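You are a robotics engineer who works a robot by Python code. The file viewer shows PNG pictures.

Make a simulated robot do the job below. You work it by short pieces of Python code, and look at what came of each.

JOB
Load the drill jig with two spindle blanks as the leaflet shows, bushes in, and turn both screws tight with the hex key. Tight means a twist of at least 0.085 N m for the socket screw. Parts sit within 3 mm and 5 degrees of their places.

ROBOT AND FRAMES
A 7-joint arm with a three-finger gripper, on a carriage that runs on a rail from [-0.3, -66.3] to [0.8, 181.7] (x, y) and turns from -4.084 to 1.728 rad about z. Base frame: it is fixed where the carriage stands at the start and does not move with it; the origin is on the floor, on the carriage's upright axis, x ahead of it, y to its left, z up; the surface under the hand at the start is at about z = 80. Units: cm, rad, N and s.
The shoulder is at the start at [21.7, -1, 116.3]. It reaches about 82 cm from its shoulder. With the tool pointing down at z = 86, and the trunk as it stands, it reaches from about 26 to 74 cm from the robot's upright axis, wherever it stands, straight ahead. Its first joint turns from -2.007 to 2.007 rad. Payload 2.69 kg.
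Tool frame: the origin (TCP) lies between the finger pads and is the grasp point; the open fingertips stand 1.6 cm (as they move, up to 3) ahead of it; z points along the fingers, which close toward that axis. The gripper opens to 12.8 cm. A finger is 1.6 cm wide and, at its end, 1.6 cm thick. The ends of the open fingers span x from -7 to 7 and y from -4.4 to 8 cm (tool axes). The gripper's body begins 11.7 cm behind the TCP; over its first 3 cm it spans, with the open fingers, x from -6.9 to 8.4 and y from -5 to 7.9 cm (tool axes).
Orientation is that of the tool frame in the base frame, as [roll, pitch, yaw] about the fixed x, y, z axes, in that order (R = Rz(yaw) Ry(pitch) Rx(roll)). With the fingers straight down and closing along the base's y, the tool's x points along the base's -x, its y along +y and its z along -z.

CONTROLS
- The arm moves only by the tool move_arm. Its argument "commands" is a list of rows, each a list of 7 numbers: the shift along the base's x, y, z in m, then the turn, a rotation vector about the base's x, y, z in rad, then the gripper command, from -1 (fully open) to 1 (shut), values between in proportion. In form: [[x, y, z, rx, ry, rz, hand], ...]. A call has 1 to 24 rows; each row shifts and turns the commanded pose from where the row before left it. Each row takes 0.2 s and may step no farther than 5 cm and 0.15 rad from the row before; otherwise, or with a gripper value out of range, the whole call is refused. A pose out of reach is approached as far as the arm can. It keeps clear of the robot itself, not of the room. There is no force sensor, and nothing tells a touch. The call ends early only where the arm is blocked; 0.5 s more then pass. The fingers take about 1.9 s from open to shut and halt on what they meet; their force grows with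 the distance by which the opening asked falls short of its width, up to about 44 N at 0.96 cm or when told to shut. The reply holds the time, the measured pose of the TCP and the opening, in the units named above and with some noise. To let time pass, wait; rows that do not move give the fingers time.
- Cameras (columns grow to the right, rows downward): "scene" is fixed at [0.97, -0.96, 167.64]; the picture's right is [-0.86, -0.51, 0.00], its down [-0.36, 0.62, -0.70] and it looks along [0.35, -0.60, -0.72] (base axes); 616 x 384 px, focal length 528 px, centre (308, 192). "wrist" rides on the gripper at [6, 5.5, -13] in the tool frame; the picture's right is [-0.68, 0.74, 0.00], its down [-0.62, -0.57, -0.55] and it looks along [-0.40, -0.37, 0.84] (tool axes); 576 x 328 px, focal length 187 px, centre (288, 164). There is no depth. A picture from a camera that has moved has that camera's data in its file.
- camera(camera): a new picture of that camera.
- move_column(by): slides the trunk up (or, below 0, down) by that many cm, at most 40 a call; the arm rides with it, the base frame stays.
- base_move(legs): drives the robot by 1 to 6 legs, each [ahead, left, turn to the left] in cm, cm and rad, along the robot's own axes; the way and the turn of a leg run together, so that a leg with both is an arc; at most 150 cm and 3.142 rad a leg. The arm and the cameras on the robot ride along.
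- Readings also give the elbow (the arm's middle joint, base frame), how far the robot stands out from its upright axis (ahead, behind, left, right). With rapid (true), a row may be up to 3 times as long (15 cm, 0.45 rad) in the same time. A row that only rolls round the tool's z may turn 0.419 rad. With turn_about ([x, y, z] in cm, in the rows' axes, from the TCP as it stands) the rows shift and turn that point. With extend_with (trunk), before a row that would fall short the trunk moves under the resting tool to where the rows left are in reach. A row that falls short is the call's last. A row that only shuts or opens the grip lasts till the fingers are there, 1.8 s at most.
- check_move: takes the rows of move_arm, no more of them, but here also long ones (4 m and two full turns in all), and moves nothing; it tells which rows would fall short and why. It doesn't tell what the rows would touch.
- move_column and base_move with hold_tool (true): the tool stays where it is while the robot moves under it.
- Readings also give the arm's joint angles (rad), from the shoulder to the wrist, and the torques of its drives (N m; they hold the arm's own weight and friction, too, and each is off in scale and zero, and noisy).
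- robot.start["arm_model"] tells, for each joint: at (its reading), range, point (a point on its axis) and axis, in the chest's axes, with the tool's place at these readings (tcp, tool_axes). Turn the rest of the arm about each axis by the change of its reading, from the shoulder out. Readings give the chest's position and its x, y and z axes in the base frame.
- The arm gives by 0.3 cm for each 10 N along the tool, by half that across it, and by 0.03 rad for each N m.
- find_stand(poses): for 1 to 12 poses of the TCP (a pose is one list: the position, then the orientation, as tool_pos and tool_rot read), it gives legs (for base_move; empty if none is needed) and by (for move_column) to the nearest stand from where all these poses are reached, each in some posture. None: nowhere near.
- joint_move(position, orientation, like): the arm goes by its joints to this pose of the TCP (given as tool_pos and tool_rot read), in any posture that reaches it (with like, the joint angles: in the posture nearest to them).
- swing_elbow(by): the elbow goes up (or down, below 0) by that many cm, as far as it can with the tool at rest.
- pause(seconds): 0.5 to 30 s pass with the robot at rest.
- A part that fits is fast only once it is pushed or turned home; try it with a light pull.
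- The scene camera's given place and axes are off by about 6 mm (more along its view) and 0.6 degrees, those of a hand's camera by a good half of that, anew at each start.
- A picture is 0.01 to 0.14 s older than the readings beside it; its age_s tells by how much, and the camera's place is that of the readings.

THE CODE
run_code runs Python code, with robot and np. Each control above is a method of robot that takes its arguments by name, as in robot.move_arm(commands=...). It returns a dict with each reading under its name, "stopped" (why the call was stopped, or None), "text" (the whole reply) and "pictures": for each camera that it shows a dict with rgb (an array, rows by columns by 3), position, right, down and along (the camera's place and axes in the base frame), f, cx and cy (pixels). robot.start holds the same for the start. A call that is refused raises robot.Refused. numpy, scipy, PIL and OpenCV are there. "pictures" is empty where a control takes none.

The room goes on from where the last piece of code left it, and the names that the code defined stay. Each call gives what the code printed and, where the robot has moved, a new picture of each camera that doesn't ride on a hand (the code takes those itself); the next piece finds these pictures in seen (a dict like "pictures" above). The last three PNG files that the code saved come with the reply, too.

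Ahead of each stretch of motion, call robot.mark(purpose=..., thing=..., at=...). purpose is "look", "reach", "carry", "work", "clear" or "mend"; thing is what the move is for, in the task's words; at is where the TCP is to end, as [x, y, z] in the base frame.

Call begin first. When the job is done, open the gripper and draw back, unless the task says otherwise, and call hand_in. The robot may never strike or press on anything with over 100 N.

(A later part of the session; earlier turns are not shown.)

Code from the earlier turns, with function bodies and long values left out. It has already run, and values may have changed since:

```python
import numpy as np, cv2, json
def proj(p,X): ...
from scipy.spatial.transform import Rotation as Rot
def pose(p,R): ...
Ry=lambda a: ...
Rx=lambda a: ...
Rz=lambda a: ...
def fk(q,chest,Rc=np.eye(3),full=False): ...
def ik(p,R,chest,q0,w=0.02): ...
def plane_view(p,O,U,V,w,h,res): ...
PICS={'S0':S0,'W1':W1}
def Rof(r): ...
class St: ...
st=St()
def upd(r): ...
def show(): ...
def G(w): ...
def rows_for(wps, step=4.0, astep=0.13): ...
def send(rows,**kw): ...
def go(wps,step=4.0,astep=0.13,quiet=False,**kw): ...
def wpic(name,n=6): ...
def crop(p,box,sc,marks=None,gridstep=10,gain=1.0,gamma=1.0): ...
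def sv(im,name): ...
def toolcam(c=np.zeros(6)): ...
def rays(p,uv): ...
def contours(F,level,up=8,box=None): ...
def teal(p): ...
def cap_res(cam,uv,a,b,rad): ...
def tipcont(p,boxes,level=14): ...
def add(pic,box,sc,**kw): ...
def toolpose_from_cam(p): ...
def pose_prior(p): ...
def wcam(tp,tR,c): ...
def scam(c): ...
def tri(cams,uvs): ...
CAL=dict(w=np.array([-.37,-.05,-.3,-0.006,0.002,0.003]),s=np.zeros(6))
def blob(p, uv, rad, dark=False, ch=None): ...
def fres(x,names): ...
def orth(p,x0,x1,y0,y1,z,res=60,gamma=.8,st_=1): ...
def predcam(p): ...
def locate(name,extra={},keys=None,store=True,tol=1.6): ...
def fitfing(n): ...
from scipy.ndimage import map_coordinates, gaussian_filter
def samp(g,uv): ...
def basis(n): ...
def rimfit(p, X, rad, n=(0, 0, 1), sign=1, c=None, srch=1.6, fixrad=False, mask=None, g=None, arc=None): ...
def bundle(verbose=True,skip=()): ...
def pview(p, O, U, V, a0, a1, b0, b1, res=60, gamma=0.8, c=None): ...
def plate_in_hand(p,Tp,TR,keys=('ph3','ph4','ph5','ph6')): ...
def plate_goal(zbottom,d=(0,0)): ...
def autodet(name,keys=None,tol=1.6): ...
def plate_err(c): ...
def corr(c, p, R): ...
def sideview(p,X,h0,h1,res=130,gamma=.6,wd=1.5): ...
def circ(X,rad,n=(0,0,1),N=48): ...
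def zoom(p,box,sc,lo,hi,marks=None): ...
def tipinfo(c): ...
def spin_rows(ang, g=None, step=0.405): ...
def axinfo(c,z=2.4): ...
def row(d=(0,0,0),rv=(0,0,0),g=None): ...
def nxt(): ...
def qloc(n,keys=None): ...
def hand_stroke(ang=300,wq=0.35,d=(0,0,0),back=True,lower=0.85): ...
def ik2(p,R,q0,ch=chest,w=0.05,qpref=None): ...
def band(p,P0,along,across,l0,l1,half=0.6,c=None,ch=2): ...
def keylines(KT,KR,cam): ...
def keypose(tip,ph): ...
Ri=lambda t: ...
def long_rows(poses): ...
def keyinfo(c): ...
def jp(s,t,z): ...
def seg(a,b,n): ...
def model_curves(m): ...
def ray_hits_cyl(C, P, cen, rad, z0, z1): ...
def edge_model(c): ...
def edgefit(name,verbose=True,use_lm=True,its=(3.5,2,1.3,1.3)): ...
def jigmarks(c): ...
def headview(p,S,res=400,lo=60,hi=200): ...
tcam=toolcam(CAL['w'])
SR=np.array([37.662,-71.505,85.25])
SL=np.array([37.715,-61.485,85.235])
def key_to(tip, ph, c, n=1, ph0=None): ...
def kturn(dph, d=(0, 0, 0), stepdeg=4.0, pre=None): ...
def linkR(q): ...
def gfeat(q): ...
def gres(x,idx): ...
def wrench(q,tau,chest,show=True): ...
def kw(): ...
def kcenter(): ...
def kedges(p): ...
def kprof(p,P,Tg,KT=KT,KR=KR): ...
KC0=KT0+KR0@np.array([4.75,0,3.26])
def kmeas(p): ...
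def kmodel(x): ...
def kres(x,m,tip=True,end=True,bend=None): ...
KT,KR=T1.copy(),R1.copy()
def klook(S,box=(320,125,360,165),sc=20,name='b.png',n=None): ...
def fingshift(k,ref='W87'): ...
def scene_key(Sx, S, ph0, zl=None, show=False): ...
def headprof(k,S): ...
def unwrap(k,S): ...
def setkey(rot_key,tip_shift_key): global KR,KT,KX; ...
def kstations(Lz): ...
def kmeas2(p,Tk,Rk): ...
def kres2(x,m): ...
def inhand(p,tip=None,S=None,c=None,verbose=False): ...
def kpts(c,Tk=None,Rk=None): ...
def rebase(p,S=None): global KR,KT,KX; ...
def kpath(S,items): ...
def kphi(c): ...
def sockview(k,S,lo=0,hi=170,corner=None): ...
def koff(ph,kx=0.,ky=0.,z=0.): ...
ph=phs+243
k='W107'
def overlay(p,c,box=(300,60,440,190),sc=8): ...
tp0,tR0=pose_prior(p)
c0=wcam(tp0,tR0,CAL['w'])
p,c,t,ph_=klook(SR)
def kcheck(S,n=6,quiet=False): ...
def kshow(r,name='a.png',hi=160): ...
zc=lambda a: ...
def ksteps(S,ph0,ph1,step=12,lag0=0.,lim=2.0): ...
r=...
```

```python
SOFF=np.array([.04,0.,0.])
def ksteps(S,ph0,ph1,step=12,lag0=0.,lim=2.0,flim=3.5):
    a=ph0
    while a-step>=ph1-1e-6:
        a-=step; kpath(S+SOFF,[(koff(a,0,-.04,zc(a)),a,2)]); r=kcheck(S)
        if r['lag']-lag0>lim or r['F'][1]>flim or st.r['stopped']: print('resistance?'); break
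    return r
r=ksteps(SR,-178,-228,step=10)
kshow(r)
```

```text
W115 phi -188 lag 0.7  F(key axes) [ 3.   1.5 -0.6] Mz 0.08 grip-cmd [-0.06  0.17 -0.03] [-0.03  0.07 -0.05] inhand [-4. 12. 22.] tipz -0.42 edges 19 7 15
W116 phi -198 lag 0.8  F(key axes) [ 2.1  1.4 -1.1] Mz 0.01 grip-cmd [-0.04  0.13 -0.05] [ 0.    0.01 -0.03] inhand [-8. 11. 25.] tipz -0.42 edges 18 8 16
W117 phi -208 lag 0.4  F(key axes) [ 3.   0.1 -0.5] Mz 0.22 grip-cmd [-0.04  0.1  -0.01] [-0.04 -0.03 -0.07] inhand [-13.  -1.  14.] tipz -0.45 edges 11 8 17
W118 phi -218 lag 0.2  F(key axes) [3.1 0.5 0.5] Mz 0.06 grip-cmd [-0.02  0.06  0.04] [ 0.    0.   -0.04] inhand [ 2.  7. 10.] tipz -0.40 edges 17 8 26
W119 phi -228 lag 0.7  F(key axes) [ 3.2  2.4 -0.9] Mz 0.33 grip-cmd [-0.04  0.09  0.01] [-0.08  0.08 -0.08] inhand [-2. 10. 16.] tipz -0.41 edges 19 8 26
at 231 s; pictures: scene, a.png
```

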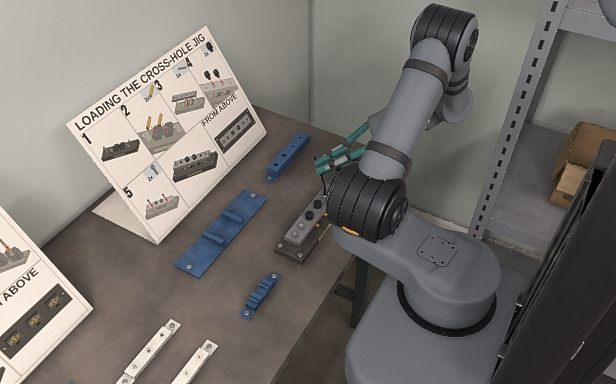

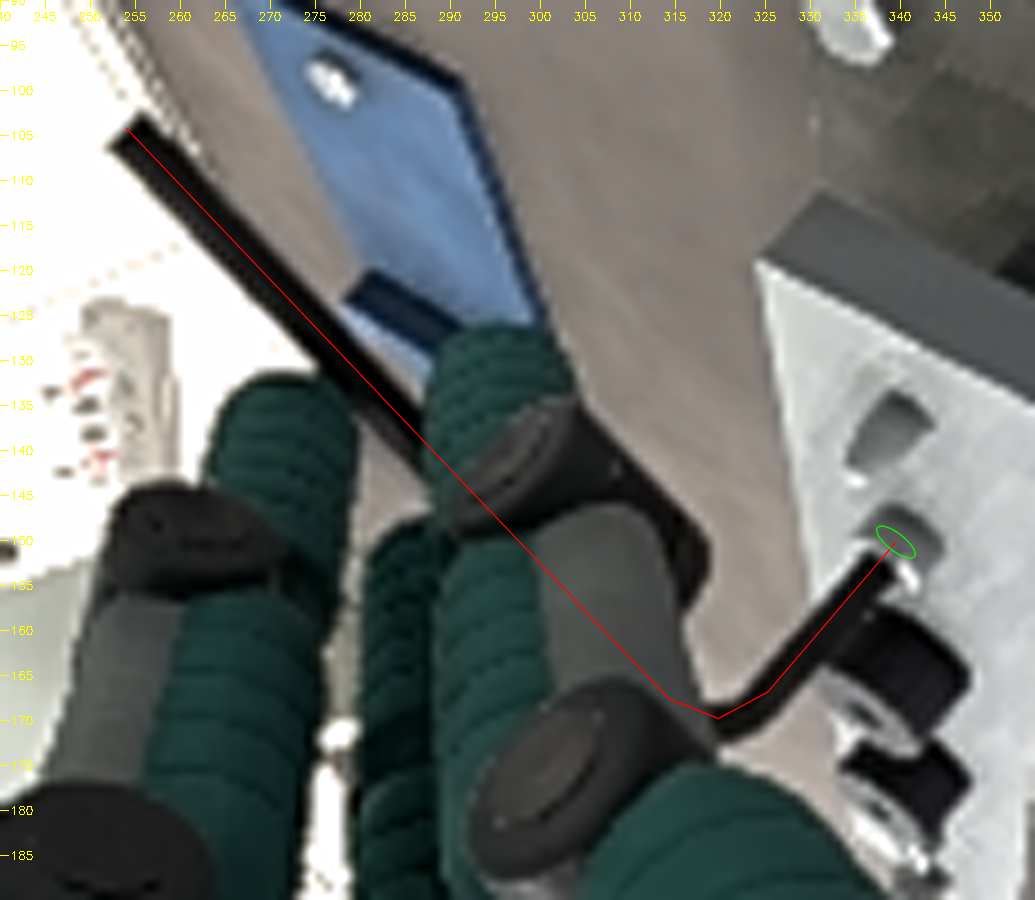

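```python
ps=[keypose(SR+[0,0,-.46],a) for a in range(-236,-293,-8)]
rr=robot.check_move(commands=long_rows(ps)); print(rr['text'])
def ksteps(S,ph0,ph1,step=12,lag0=0.,lim=2.0,flim=4.0):
    a=ph0
    while a-step>=ph1-1e-6:
        a-=step; kpath(S+SOFF,[(koff(a,.04,-.03,zc(a)),a,2 if step>8.4 else 1)]); r=kcheck(S)
        if r['lag']-lag0>lim or r['F'][1]>flim or st.r['stopped']: print('resistance?'); break
    return r
r=ksteps(SR,-228,-276,step=8)
kshow(r);print(st.q)
sv(np.hstack([unwrap('W100',SR),unwrap('W106',SR),unwrap(r['nm'],SR),unwrap(r['nm'],SL)]),'b.png')
```

```text
would fall short: row 8 (row 8: joint 2, 4 at its end (1 is at the shoulder); short by 0.5 cm and 0.087 rad; the last pose is in reach with the trunk moved by -15.0 cm; with extend_with the robot looks for a place from which the rows are in reach)
W120 phi -236 lag 0.6  F(key axes) [ 1.5  2.3 -0. ] Mz 0.31 grip-cmd [-0.04  0.08 -0.03] [-0.08  0.08 -0.11] inhand [-1.  9. 14.] tipz -0.42 edges 24 8 26
W121 phi -244 lag 1.1  F(key axes) [ 1.1  4.9 -1.9] Mz 0.17 grip-cmd [-0.05  0.1  -0.04] [-0.12  0.07 -0.06] inhand [-2. 13. 20.] tipz -0.43 edges 24 7 26
resistance?
[0.042 1.709 0.801 2.087 0.541 1.372 1.36 ]
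at 232 s; pictures: scene, a.png, b.png
```

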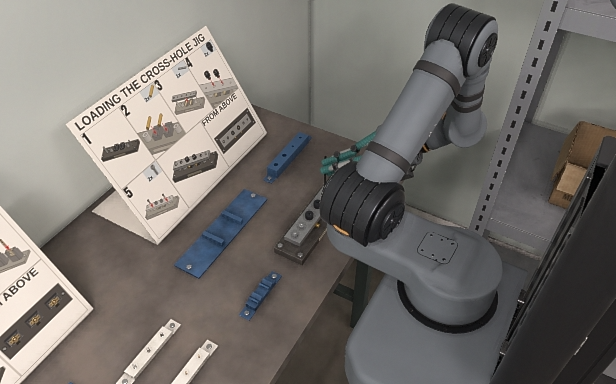

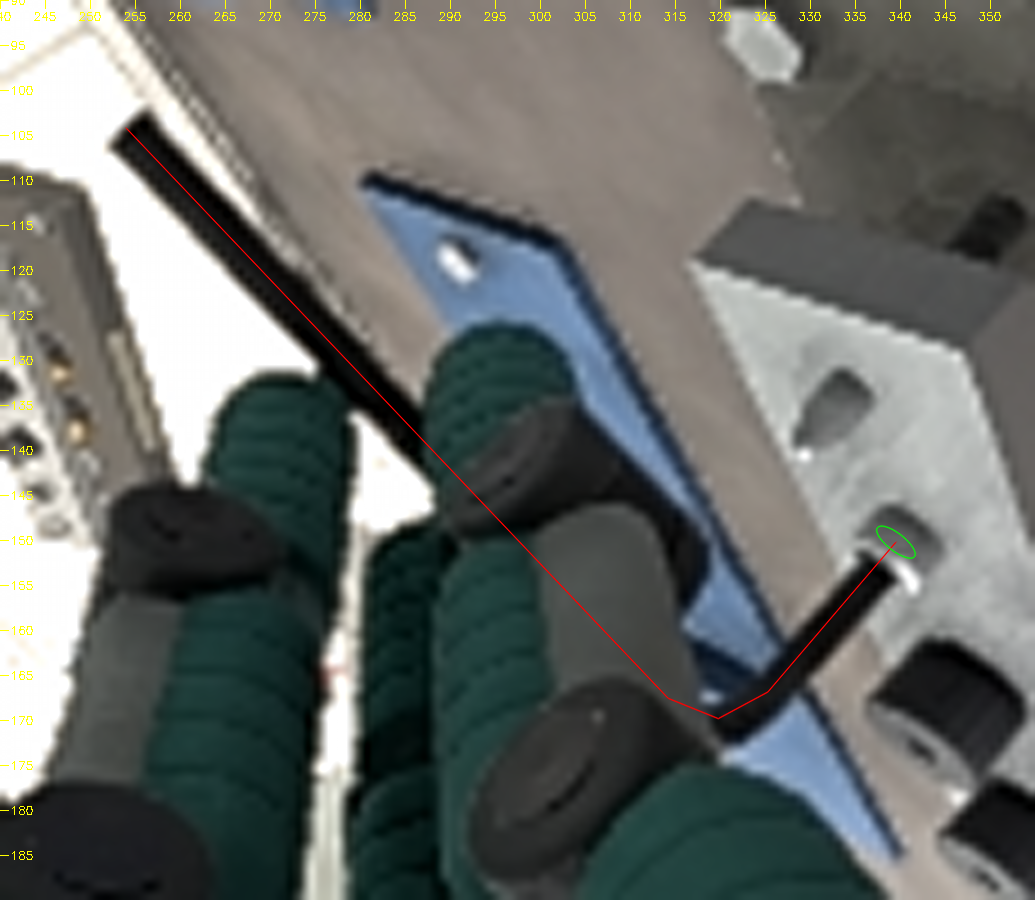

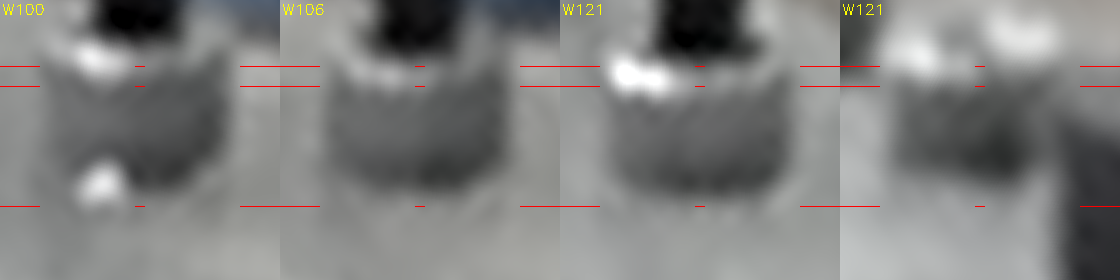

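```python
r=ksteps(SR,-244,-250,step=6)
kshow(r);print(st.q,st.tau)
```

```text
W122 phi -250 lag 0.6  F(key axes) [ 2.   3.1 -1.2] Mz 0.29 grip-cmd [-0.04  0.05 -0.02] [-0.09 -0.01 -0.07] inhand [-3. 13. 20.] tipz -0.42 edges 24 4 26
[0.009 1.798 0.782 2.169 0.639 1.318 1.33 ] [  2.71  -0.13 -10.61  -1.1   -0.17   0.82   0.23]
at 233 s; pictures: scene, a.png
```

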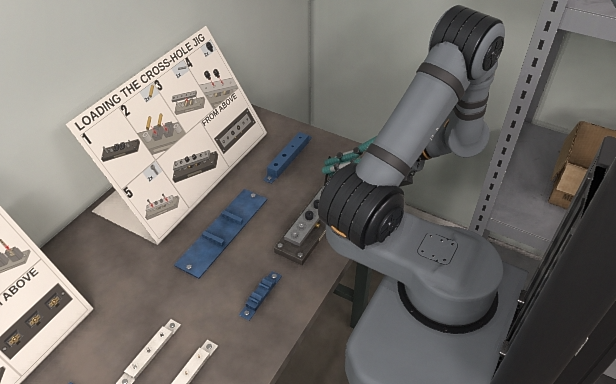

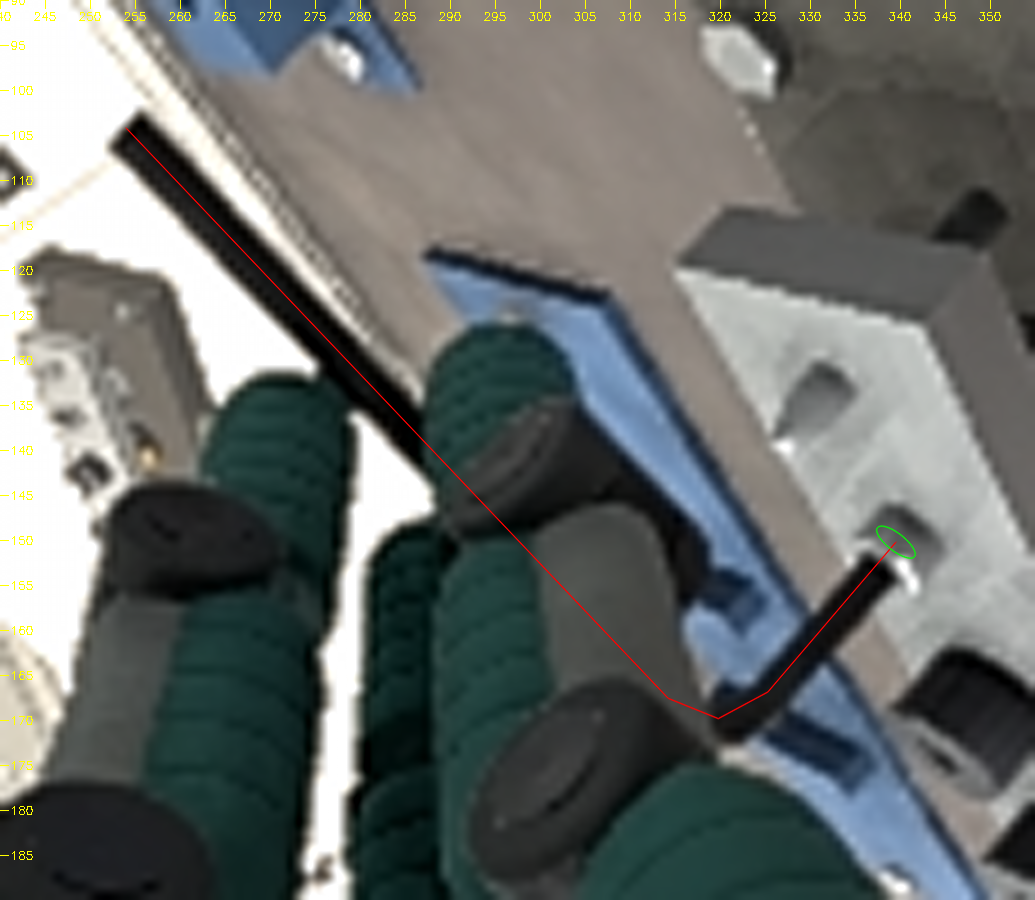

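```python
r=ksteps(SR,-250,-282,step=8,flim=5.5)
kshow(r);print(st.q,st.tau)
```

```text
W123 phi -258 lag 1.1  F(key axes) [ 1.8  2.3 -1.5] Mz 0.24 grip-cmd [-0.06  0.11  0.02] [-0.13  0.1  -0.04] inhand [-1.  9. 23.] tipz -0.46 edges 21 8 26
W124 phi -266 lag 1.6  F(key axes) [ 0.6  5.9 -3.4] Mz 0.38 grip-cmd [-0.03  0.14 -0.02] [-0.06  0.08 -0.05] inhand [-2. 13. 25.] tipz -0.43 edges 22 7 26
resistance?
[-0.082  2.005  0.737  2.375  0.899  1.213  1.211] [  3.18   1.78 -10.17  -0.08   0.11   0.91   0.12]
at 234 s; pictures: scene, a.png
```

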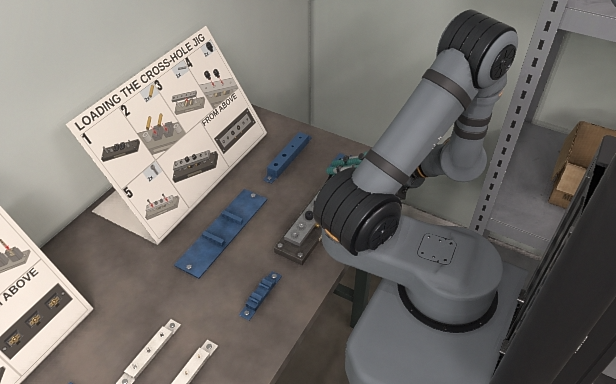

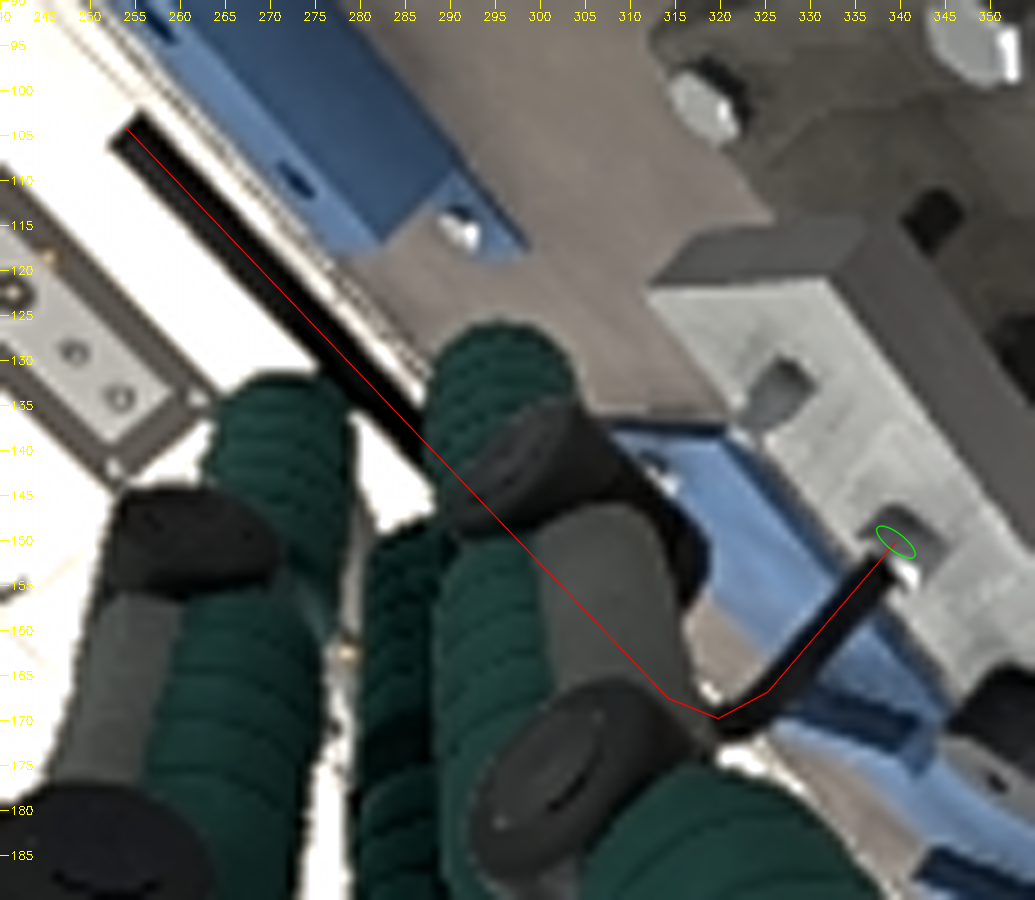

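```python
r=ksteps(SR,-266,-280,step=7,flim=9,lim=3.0)
kshow(r);print(st.q,st.tau);kw()
```

```text
W125 phi -273 lag 1.0  F(key axes) [ 1.6  6.1 -3. ] Mz 0.45 grip-cmd [-0.04  0.08  0.01] [-0.13  0.03 -0.07] inhand [-6. 14. 25.] tipz -0.43 edges 24 7 26
W126 phi -280 lag 1.8  F(key axes) [-1.3  3.7 -3.3] Mz 0.22 grip-cmd [-0.02  0.15 -0.03] [-0.08  0.07 -0.15] inhand [-0. 16. 26.] tipz -0.42 edges 24 8 26
[-0.223  2.204  0.677  2.546  1.161  1.187  1.089] [ 3.16  1.09 -9.3  -0.12  0.27  1.3   0.07]
    force on key [ 3.9  0.6 -3.3] Mz 0.222 +- [1.09 0.48 0.92 0.11] res [ 1.98  0.94 -0.78 -0.31  0.44  0.32  0.08]
at 235 s; pictures: scene, a.png
```

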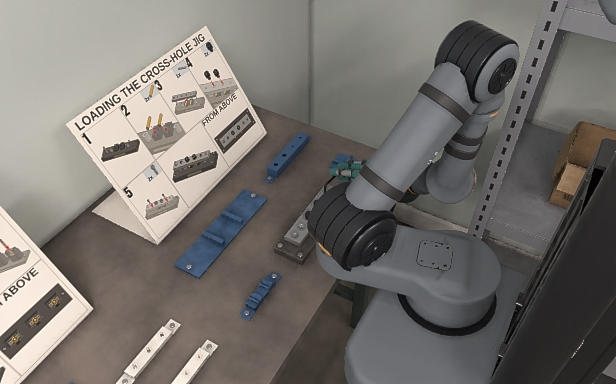

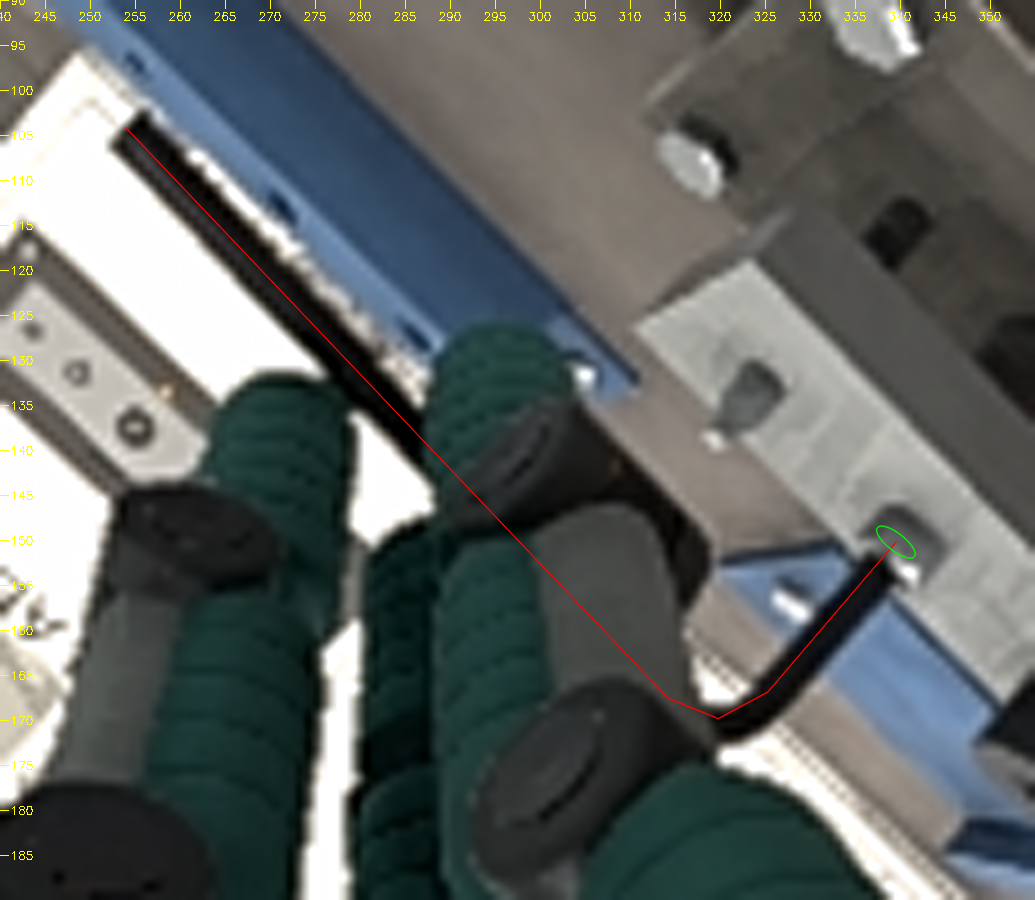

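```python
sv(np.hstack([unwrap('W100',SR),unwrap('W106',SR),unwrap('W124',SR),unwrap('W126',SR)]),'a.png')
rebase(r['p'],SR); PHR=kphi(r['c']); print('R phase',PHR)
ps=[keypose(SR+[0,0,.6],-278)]+[keypose(SR+(SL-SR)*min(1,i/6)+[0,0,1.4],a) for i,a in enumerate(np.linspace(-255,-55,9))]+[keypose(SL+[0,0,.2],-28)]+[keypose(SL+[0,0,-.35],a) for a in range(-45,-290,-20)]
print(len(ps)); rr=robot.check_move(commands=long_rows(ps)); print(rr['text'])
```

```text
rebased [-4.979  3.155  3.594] [-0.045  0.009 -0.068  0.068 -0.125  0.009  0.038 -0.018]
R phase -278.2082901051321
24
would fall short: row 23, 24 (row 23: joint 2, 4 at its end (1 is at the shoulder); short by 0.3 cm and 0.052 rad; the last pose is in reach with the trunk moved by 20.0 cm; with extend_with the robot looks for a place from which the rows are in reach)
at 235 s; pictures: scene, a.png
```

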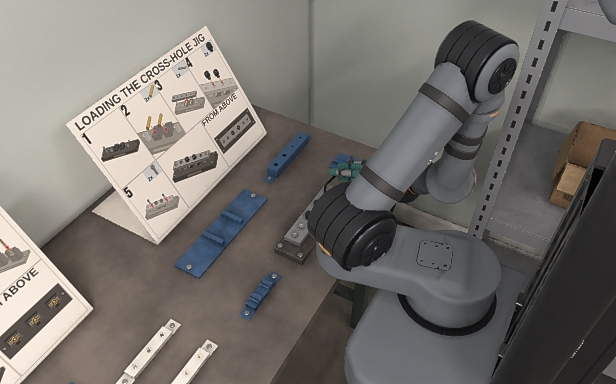

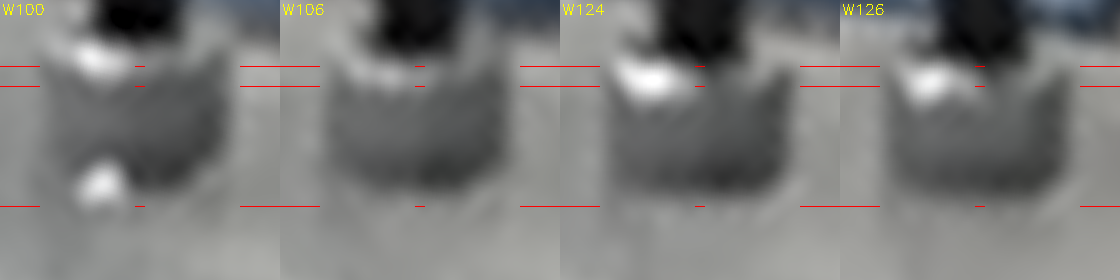

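```python
t_=st.cp+st.cR@KT-SR; print(t_)
robot.mark(purpose='carry',thing='hex key, to the first screw',at=[float(v) for v in keypose(SL+[0,0,.3],-29)[0]])
D=SL-SR
kpath(SR,[((0.02,0,-.44),-276.5,1),((0.02,0,.45),-276,2),((0,0,1.3),-251,3),(D*.15+[0,0,1.5],-217,4),(D*.92+[0,0,1.5],-91,15),(D+[0,0,1.1],-58,4),(D+[.03,.04,.3],-29,4)])
p,c,t,ph_=klook(SL);kw()
sv(overlay(p,c,(300,60,440,190)),'a.png')
```

```text
[-0.118  0.02  -0.41 ]
W127 tip-S [-0.093 -0.045  0.34 ] (depth 0.049 lat -0.091) cmd-S [0.03 0.04 0.3 ] read-S [-0.097  0.016  0.303] 
    lean [ 0.001 -0.   ] phi -29.55 rot-cmd [-1.  -1.5 -6.4] inhand tip [ 0.005  0.017 -0.013] rot [ 0. -3. -3.] w 1.21 q [-0.276 -0.04   0.717  2.215 -0.949  1.414  0.963]
    force on key [0.7 0.8 0.4] Mz -0.089 +- [0.49 0.64 0.63 0.1 ] res [-0.35 -0.04  0.01  1.63 -0.05 -0.01  0.11]
at 243 s; pictures: scene, b.png, a.png
```

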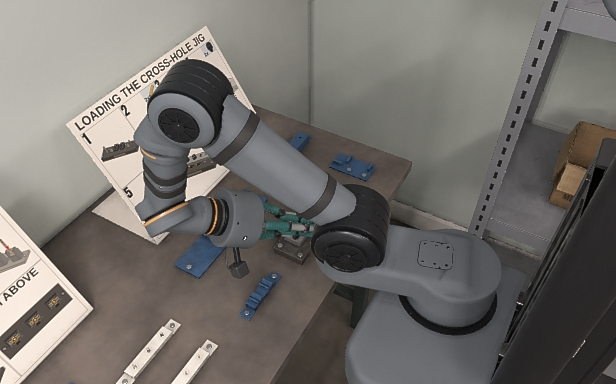

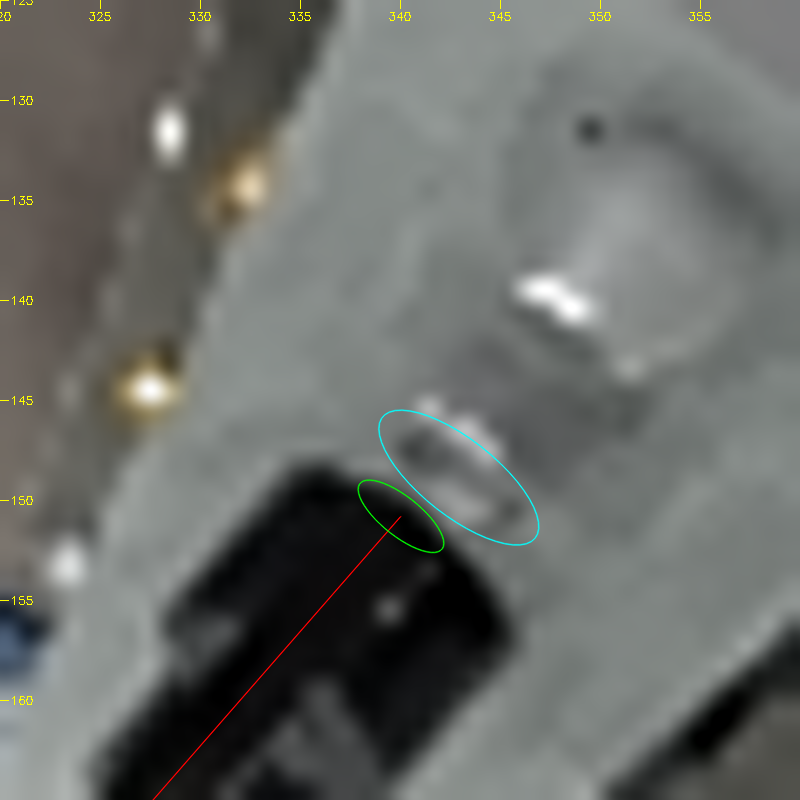

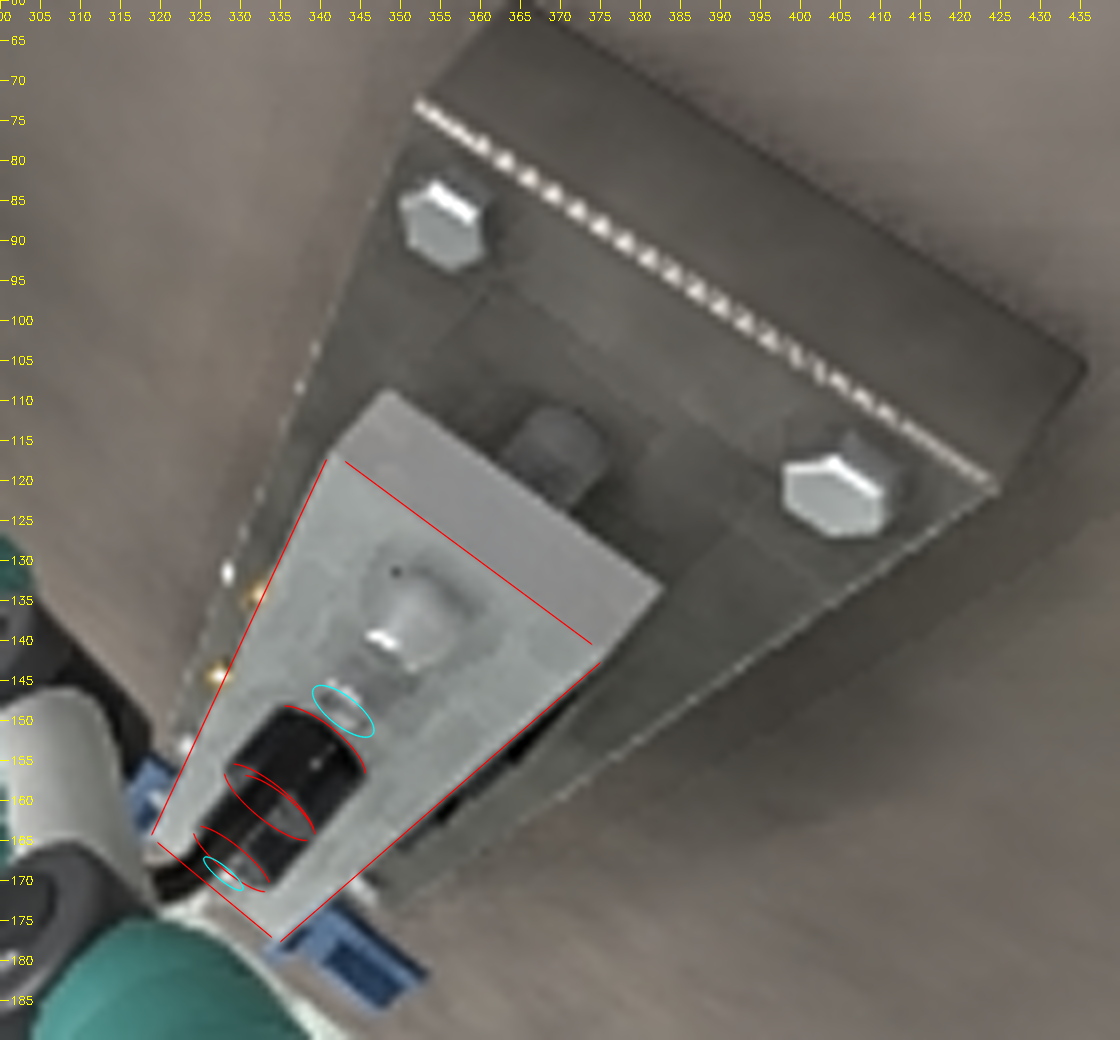

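```python
SL0=SL.copy(); SL=SL+[.01,.02,.015]
robot.mark(purpose='work',thing='first screw, with the hex key',at=[float(v) for v in keypose(SL+[0,0,-.4],-245)[0]])
kpath(SL,[((.11,.07,.1),-28.5,1),((.09,.05,-.2),-29.5,2),((.05,.02,-.22),-37,3),((.03,0,-.24),-62,4)])
p,c,t,ph_=klook(SL);kw()
```

```text
W128 tip-S [ 0.058  0.109 -0.138] (depth -0.123 lat -0.015) cmd-S [ 0.03  0.   -0.24] read-S [ 0.105  0.103 -0.29 ] 
    lean [-0.02  -0.002] phi -61.48 rot-cmd [-0.4 -3.6 -0.7] inhand tip [ 0.02  -0.098  0.026] rot [-16.   7.   9.] w 1.21 q [-0.127  0.084  0.876  1.773 -0.82   1.799  0.789]
    force on key [ 1.9 -0.6 -0.3] Mz -0.180 +- [0.65 0.42 0.63 0.1 ] res [-0.62 -0.34  0.19  1.51  0.22  0.32  0.02]
at 245 s; pictures: scene, b.png
```

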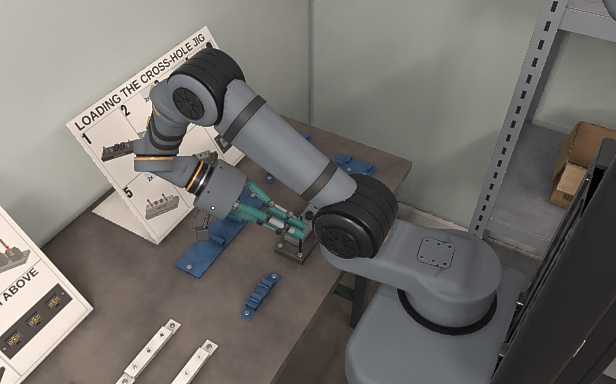

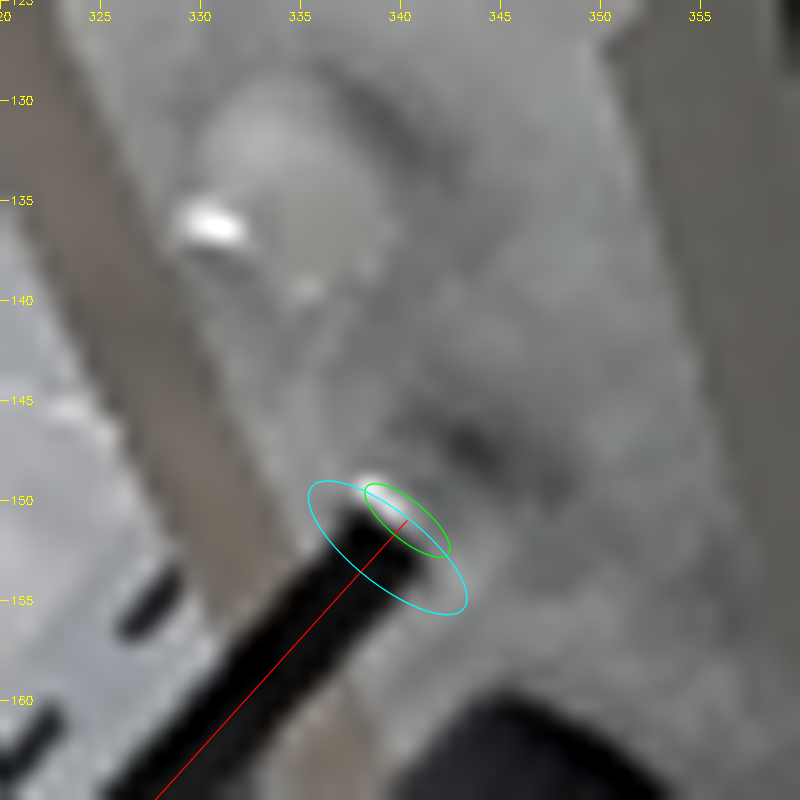

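```python
zl=lambda a,z0=-.35,a0=-62:z0+(a-a0)/3600
kpath(SL+SOFF,[(koff(a,.03,-.03,zl(a)),a,3) for a in(-82,-104,-126)])
r=kcheck(SL)
if abs(r['lag'])<2 and (r['c']['tp']+r['c']['tR']@r['Tk']-SL)[2]<-.25:
    kpath(SL+SOFF,[(koff(a,.03,-.03,zl(a)),a,3) for a in(-150,-174,-198,-222,-246)])
    r=kcheck(SL)
kshow(r);print(st.q)
sv(np.hstack([unwrap('W104',SR),unwrap(list(PICS)[-2],SL),unwrap('W121',SR),unwrap(r['nm'],SL),unwrap(r['nm'],SR)]),'b.png')
```

```text
W129 phi -126 lag -0.3  F(key axes) [ 0.4 -2.1  1.1] Mz -0.05 grip-cmd [-0.    0.11  0.1 ] [-0.02  0.08  0.03] inhand [-4. -2. -4.] tipz -0.28 edges 1 2 9
W130 phi -246 lag -0.2  F(key axes) [ 1.2  1.5 -2.2] Mz 0.00 grip-cmd [ 0.   -0.02  0.  ] [ 0.07  0.01 -0.06] inhand [-5.  3.  6.] tipz -0.36 edges 24 8 26
[-0.154  1.998  0.668  2.48   0.702  1.192  1.162]
at 251 s; pictures: scene, a.png, b.png
```

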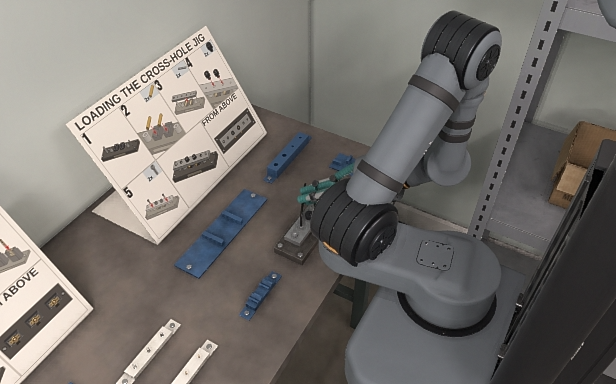

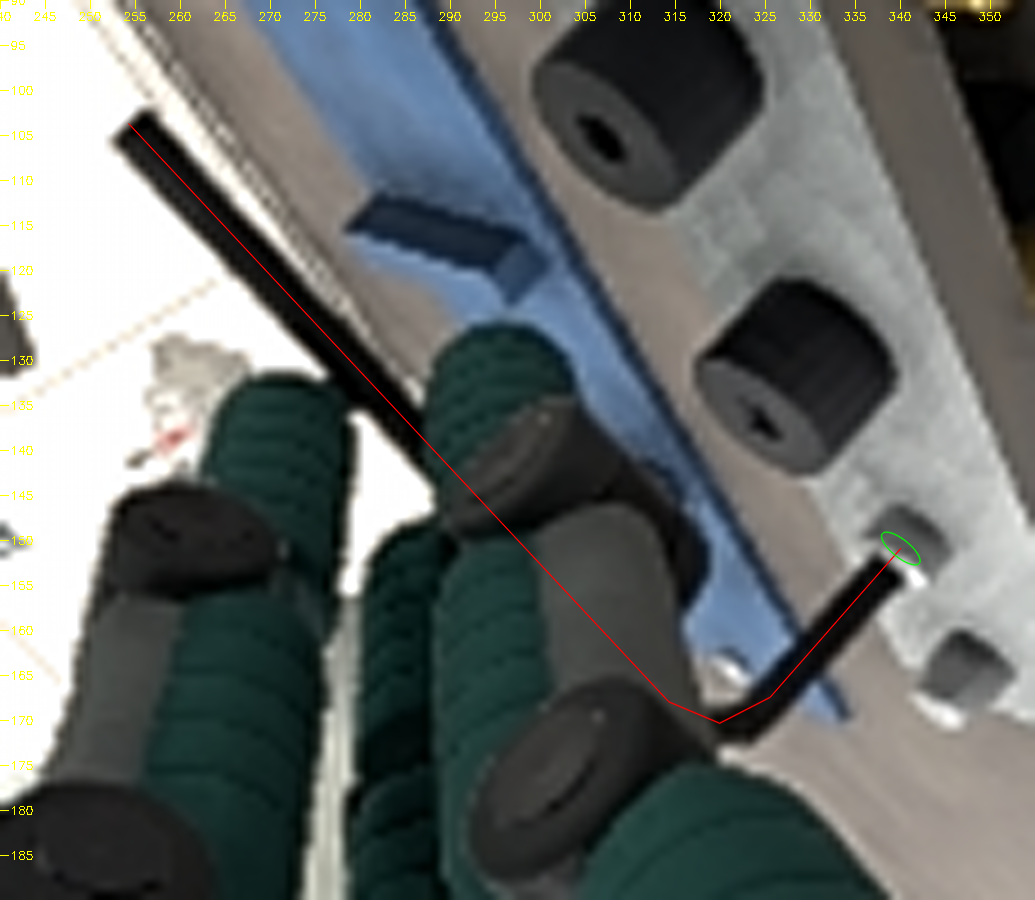

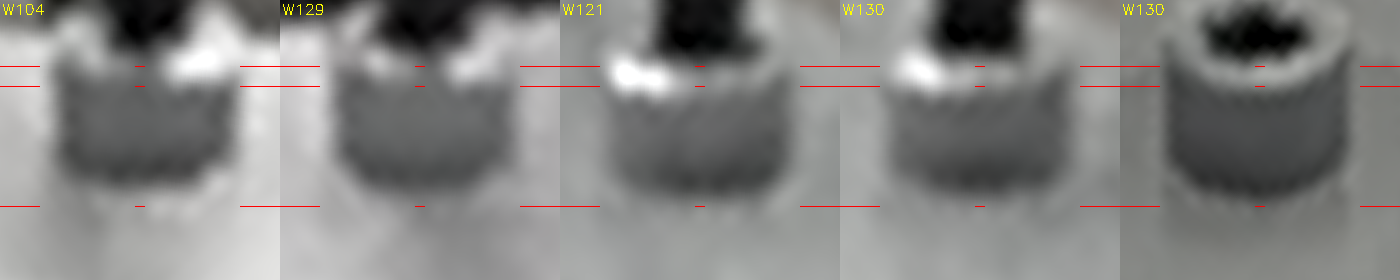

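```python
rebase(r['p'],SL); phs=kphi(r['c']); print(phs)
ps=[keypose(SL+[0,0,.7],a) for a in np.linspace(-246,phs+243,12)]+[keypose(SL+[0,0,-.42],a) for a in np.linspace(phs+240,-248,12)]
rr=robot.check_move(commands=long_rows(ps)); print(rr['text'])
ph=phs+(243 if 'every row' in rr['text'] else 183)
t_=st.cp+st.cR@KT-SL; print(t_,ph)
robot.mark(purpose='work',thing='first screw, with the hex key',at=[float(v) for v in keypose(SL+[0,0,.2],ph)[0]])
kpath(SL,[((t_[0]*.7,t_[1]*.7,.4),phs+1,2),((0,0,.7),phs+25,3),((0,0,.7),ph-35,int(np.ceil((ph-35-phs-25)/8.5))),((.09,.05,.2),ph,5)])
p,c,t,ph_=klook(SL);kw()
```

```text
rebased [-4.995  3.173  3.562] [-0.057  0.016 -0.055  0.063 -0.131  0.008  0.038 -0.018]
-246.18911889933634
every row is in reach
[-0.015 -0.036 -0.401] -3.1891188993363357
W131 tip-S [ 0.004 -0.007  0.2  ] (depth 0.008 lat 0.001) cmd-S [0.09 0.05 0.2 ] read-S [0.06  0.035 0.209] 
    lean [-0.001 -0.004] phi -3.73 rot-cmd [ 4.4 -2.8 -6.9] inhand tip [0.004 0.011 0.002] rot [ 1. -2. -2.] w 1.21 q [ 0.361 -1.244  0.693  2.288 -0.833  1.377  1.021]
    force on key [0.2 0.1 0.2] Mz -0.042 +- [0.42 0.72 0.65 0.11] res [ 0.09 -0.98 -0.28  1.01  0.01 -0.07  0.08]
at 260 s; pictures: scene, b.png
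```

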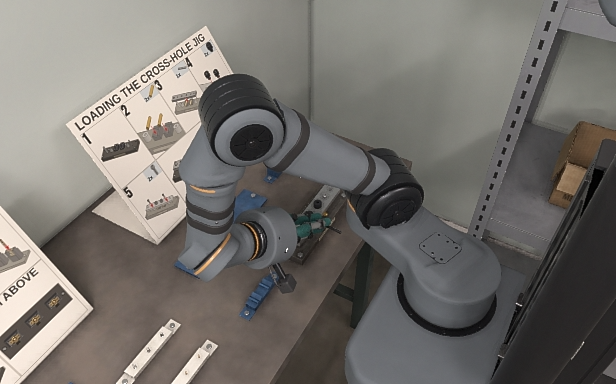

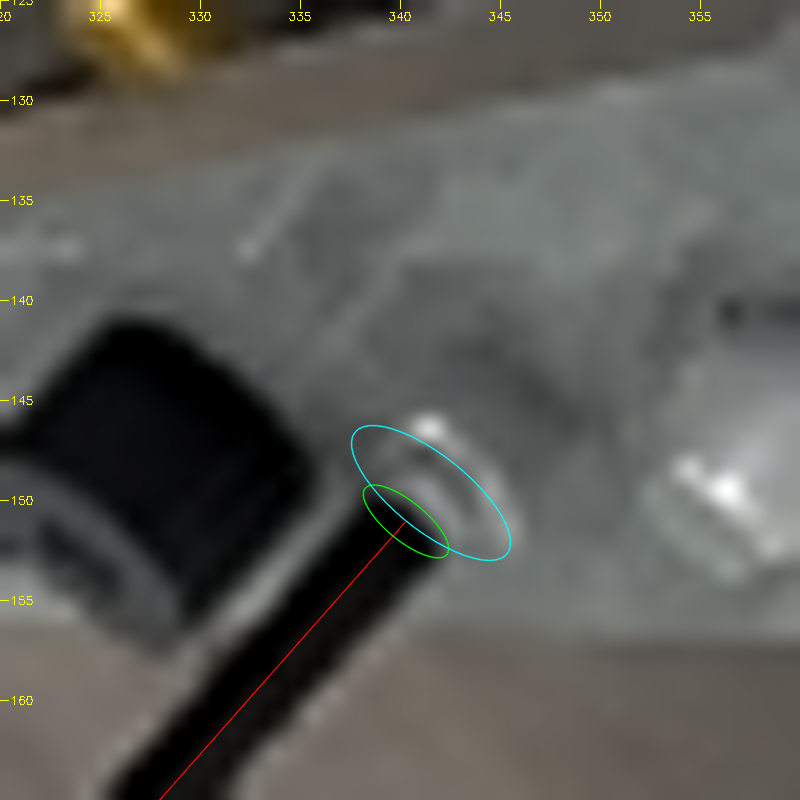

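```python
rebase(PICS['W131'])
robot.mark(purpose='work',thing='first screw, with the hex key',at=[float(v) for v in keypose(SL+[0,0,-.44],-200)[0]])
kpath(SL,[((.09,.05,0),ph,1),((.08,.04,-.27),ph-1,2),((.05,.02,-.3),ph-9,3),((.04,0,-.32),-24,2)])
p,c,t,ph_=klook(SL);kw()
sv(np.hstack([unwrap('W127',SL),unwrap('W131',SL),unwrap(list(PICS)[-1],SL)]),'a.png')
```

```text
rebased [-4.992  3.166  3.571] [-0.057  0.01  -0.062  0.064 -0.128  0.008  0.038 -0.018]
W132 tip-S [-0.028  0.006 -0.1  ] (depth -0.007 lat -0.027) cmd-S [ 0.04  0.   -0.32] read-S [ 0.048  0.022 -0.262] 
    lean [-0.015  0.007] phi -24.55 rot-cmd [-0.5 -4.6 -7. ] inhand tip [-0.039  0.015  0.07 ] rot [ 3. 12. -3.] w 1.21 q [ 0.34  -0.977  0.775  2.051 -0.785  1.573  0.916]
    force on key [1.5 0.3 2. ] Mz -0.075 +- [0.46 0.62 0.62 0.11] res [ 0.05 -0.5   0.49  0.97  0.37 -0.12 -0.05]
at 262 s; pictures: scene, b.png, a.png
```

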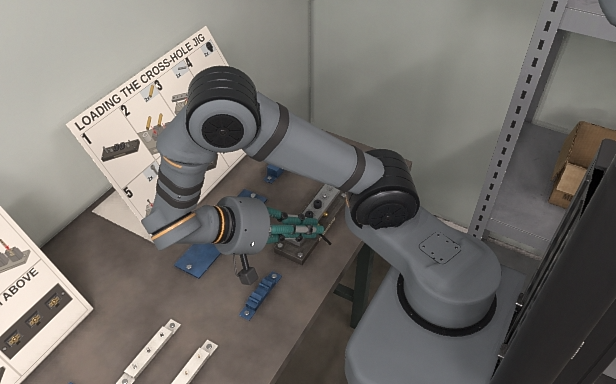

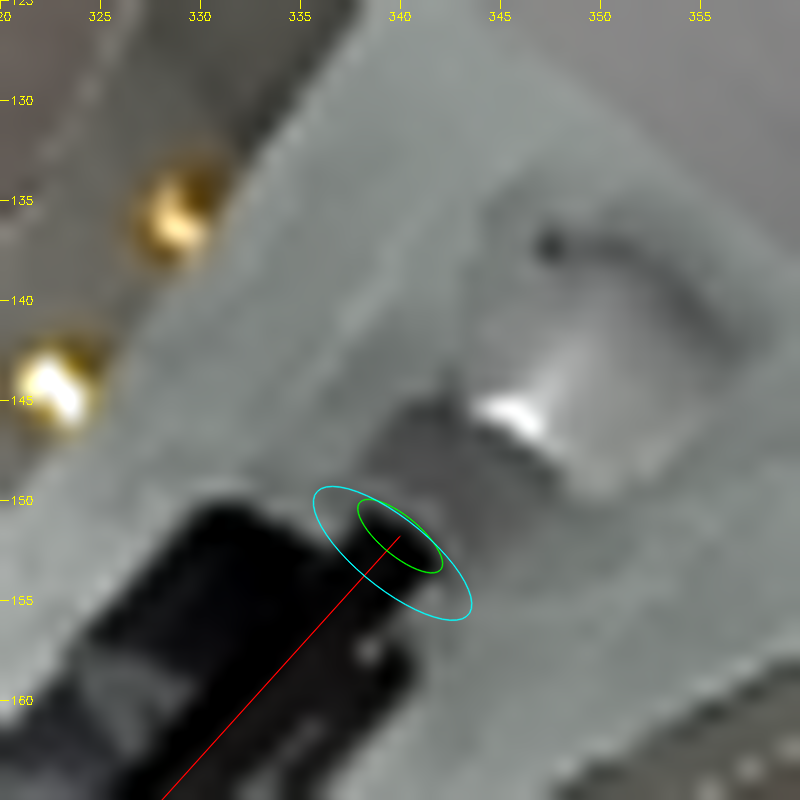

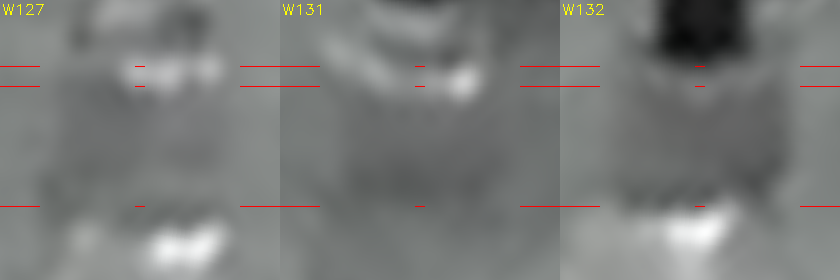

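```python
a=-24
for i,(dx,dy) in enumerate(((.07,-.05),(0,.03),(.06,.0),(.02,-.03))):
    a-=11; kpath(SL,[((dx,dy,-.3),a,2)]); r=kcheck(SL); tz=(r['c']['tp']+r['c']['tR']@r['Tk']-SL)[2]
    if tz<-.2 or r['lag']>2: break
kshow(r)
```

```text
W133 phi -35 lag 1.2  F(key axes) [-0.9 -2.2  2.5] Mz -0.11 grip-cmd [-0.03  0.49 -0.17] [0.13 0.04 0.02] inhand [15. 17. 20.] tipz -0.31 edges 15 6 15
at 262 s; pictures: scene, a.png
```

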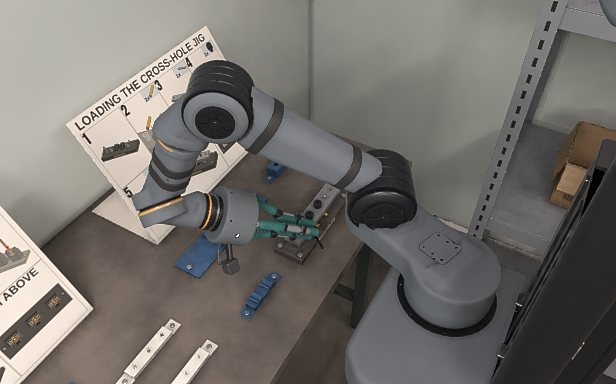

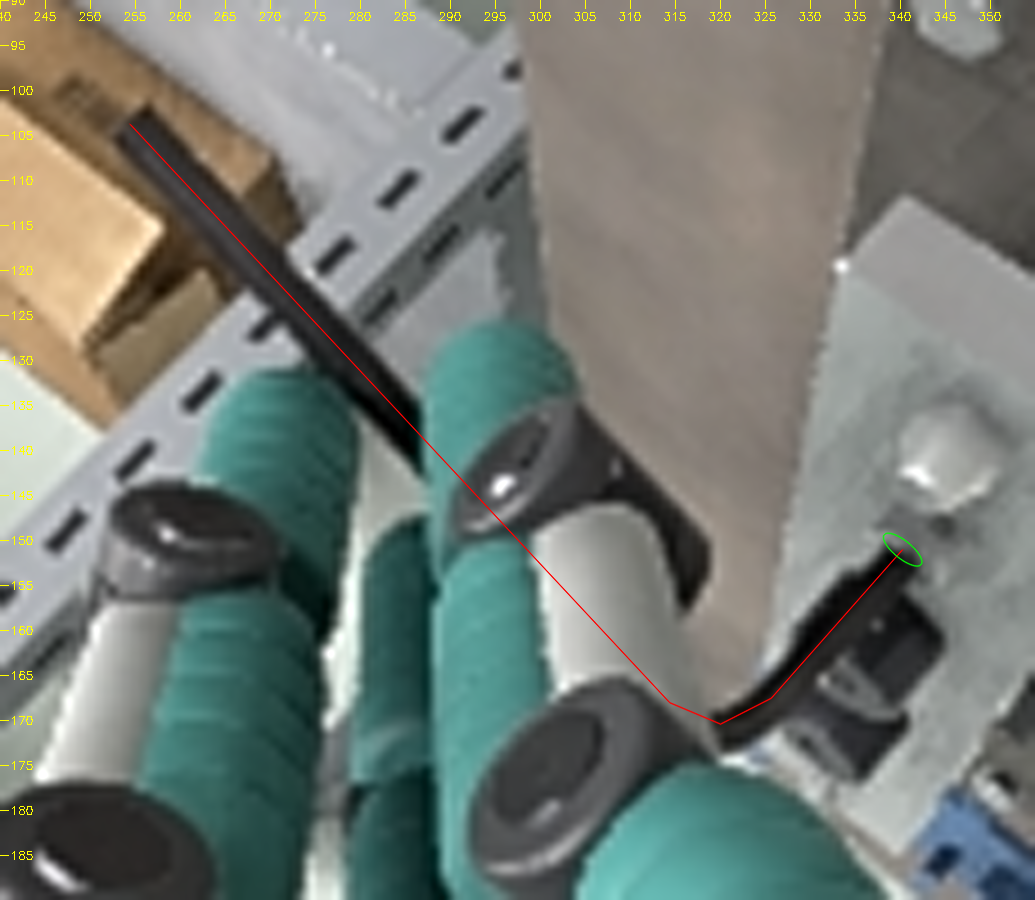

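```python
def hidden(p,Tk=None,Rk=None):
    if Tk is None: Tk,Rk,_=inhand(p)
    g=p['rgbf'].mean(2);u0=proj(tcam,Tk);ax=u0-proj(tcam,Tk+Rk[:,2]*.1);sc=np.linalg.norm(ax)*10;ax/=np.linalg.norm(ax);nn=np.array([-ax[1],ax[0]]);ts=np.linspace(-4.5,2.5,351)
    pr=np.mean([map_coordinates(g,(u0+ts[:,None]*ax+e*nn-.5).T[::-1],order=3) for e in(-.7,0,.7)],0); i=np.argmax(pr>32)
    return ts[i]
for k in('W102','W103','W104','W106','W108','W126','W128','W129','W130','W132','W133'): print(k,round(hidden(PICS[k]),2))
r=klook(SL,n='W133')
```

```text
W102 0.06
W103 -1.08
W104 -2.06
W106 -2.44
W108 -1.86
W126 -2.42
W128 -1.2
W129 -1.94
W130 -2.52
W132 0.44
W133 0.8
W133 tip-S [-0.309 -0.878 -0.384] (depth 0.913 lat -0.180) cmd-S [ 0.07 -0.05 -0.3 ] read-S [-0.194 -0.4   -0.224] 
    lean [0.05  0.096] phi -35.54 rot-cmd [-11.9  -7.    1.2] inhand tip [-0.098  0.39   0.021] rot [102.  -4.  -7.] w 1.21 q [ 0.339 -0.852  0.815  1.932 -0.77   1.677  0.873]
at 262 s; pictures: b.png
```

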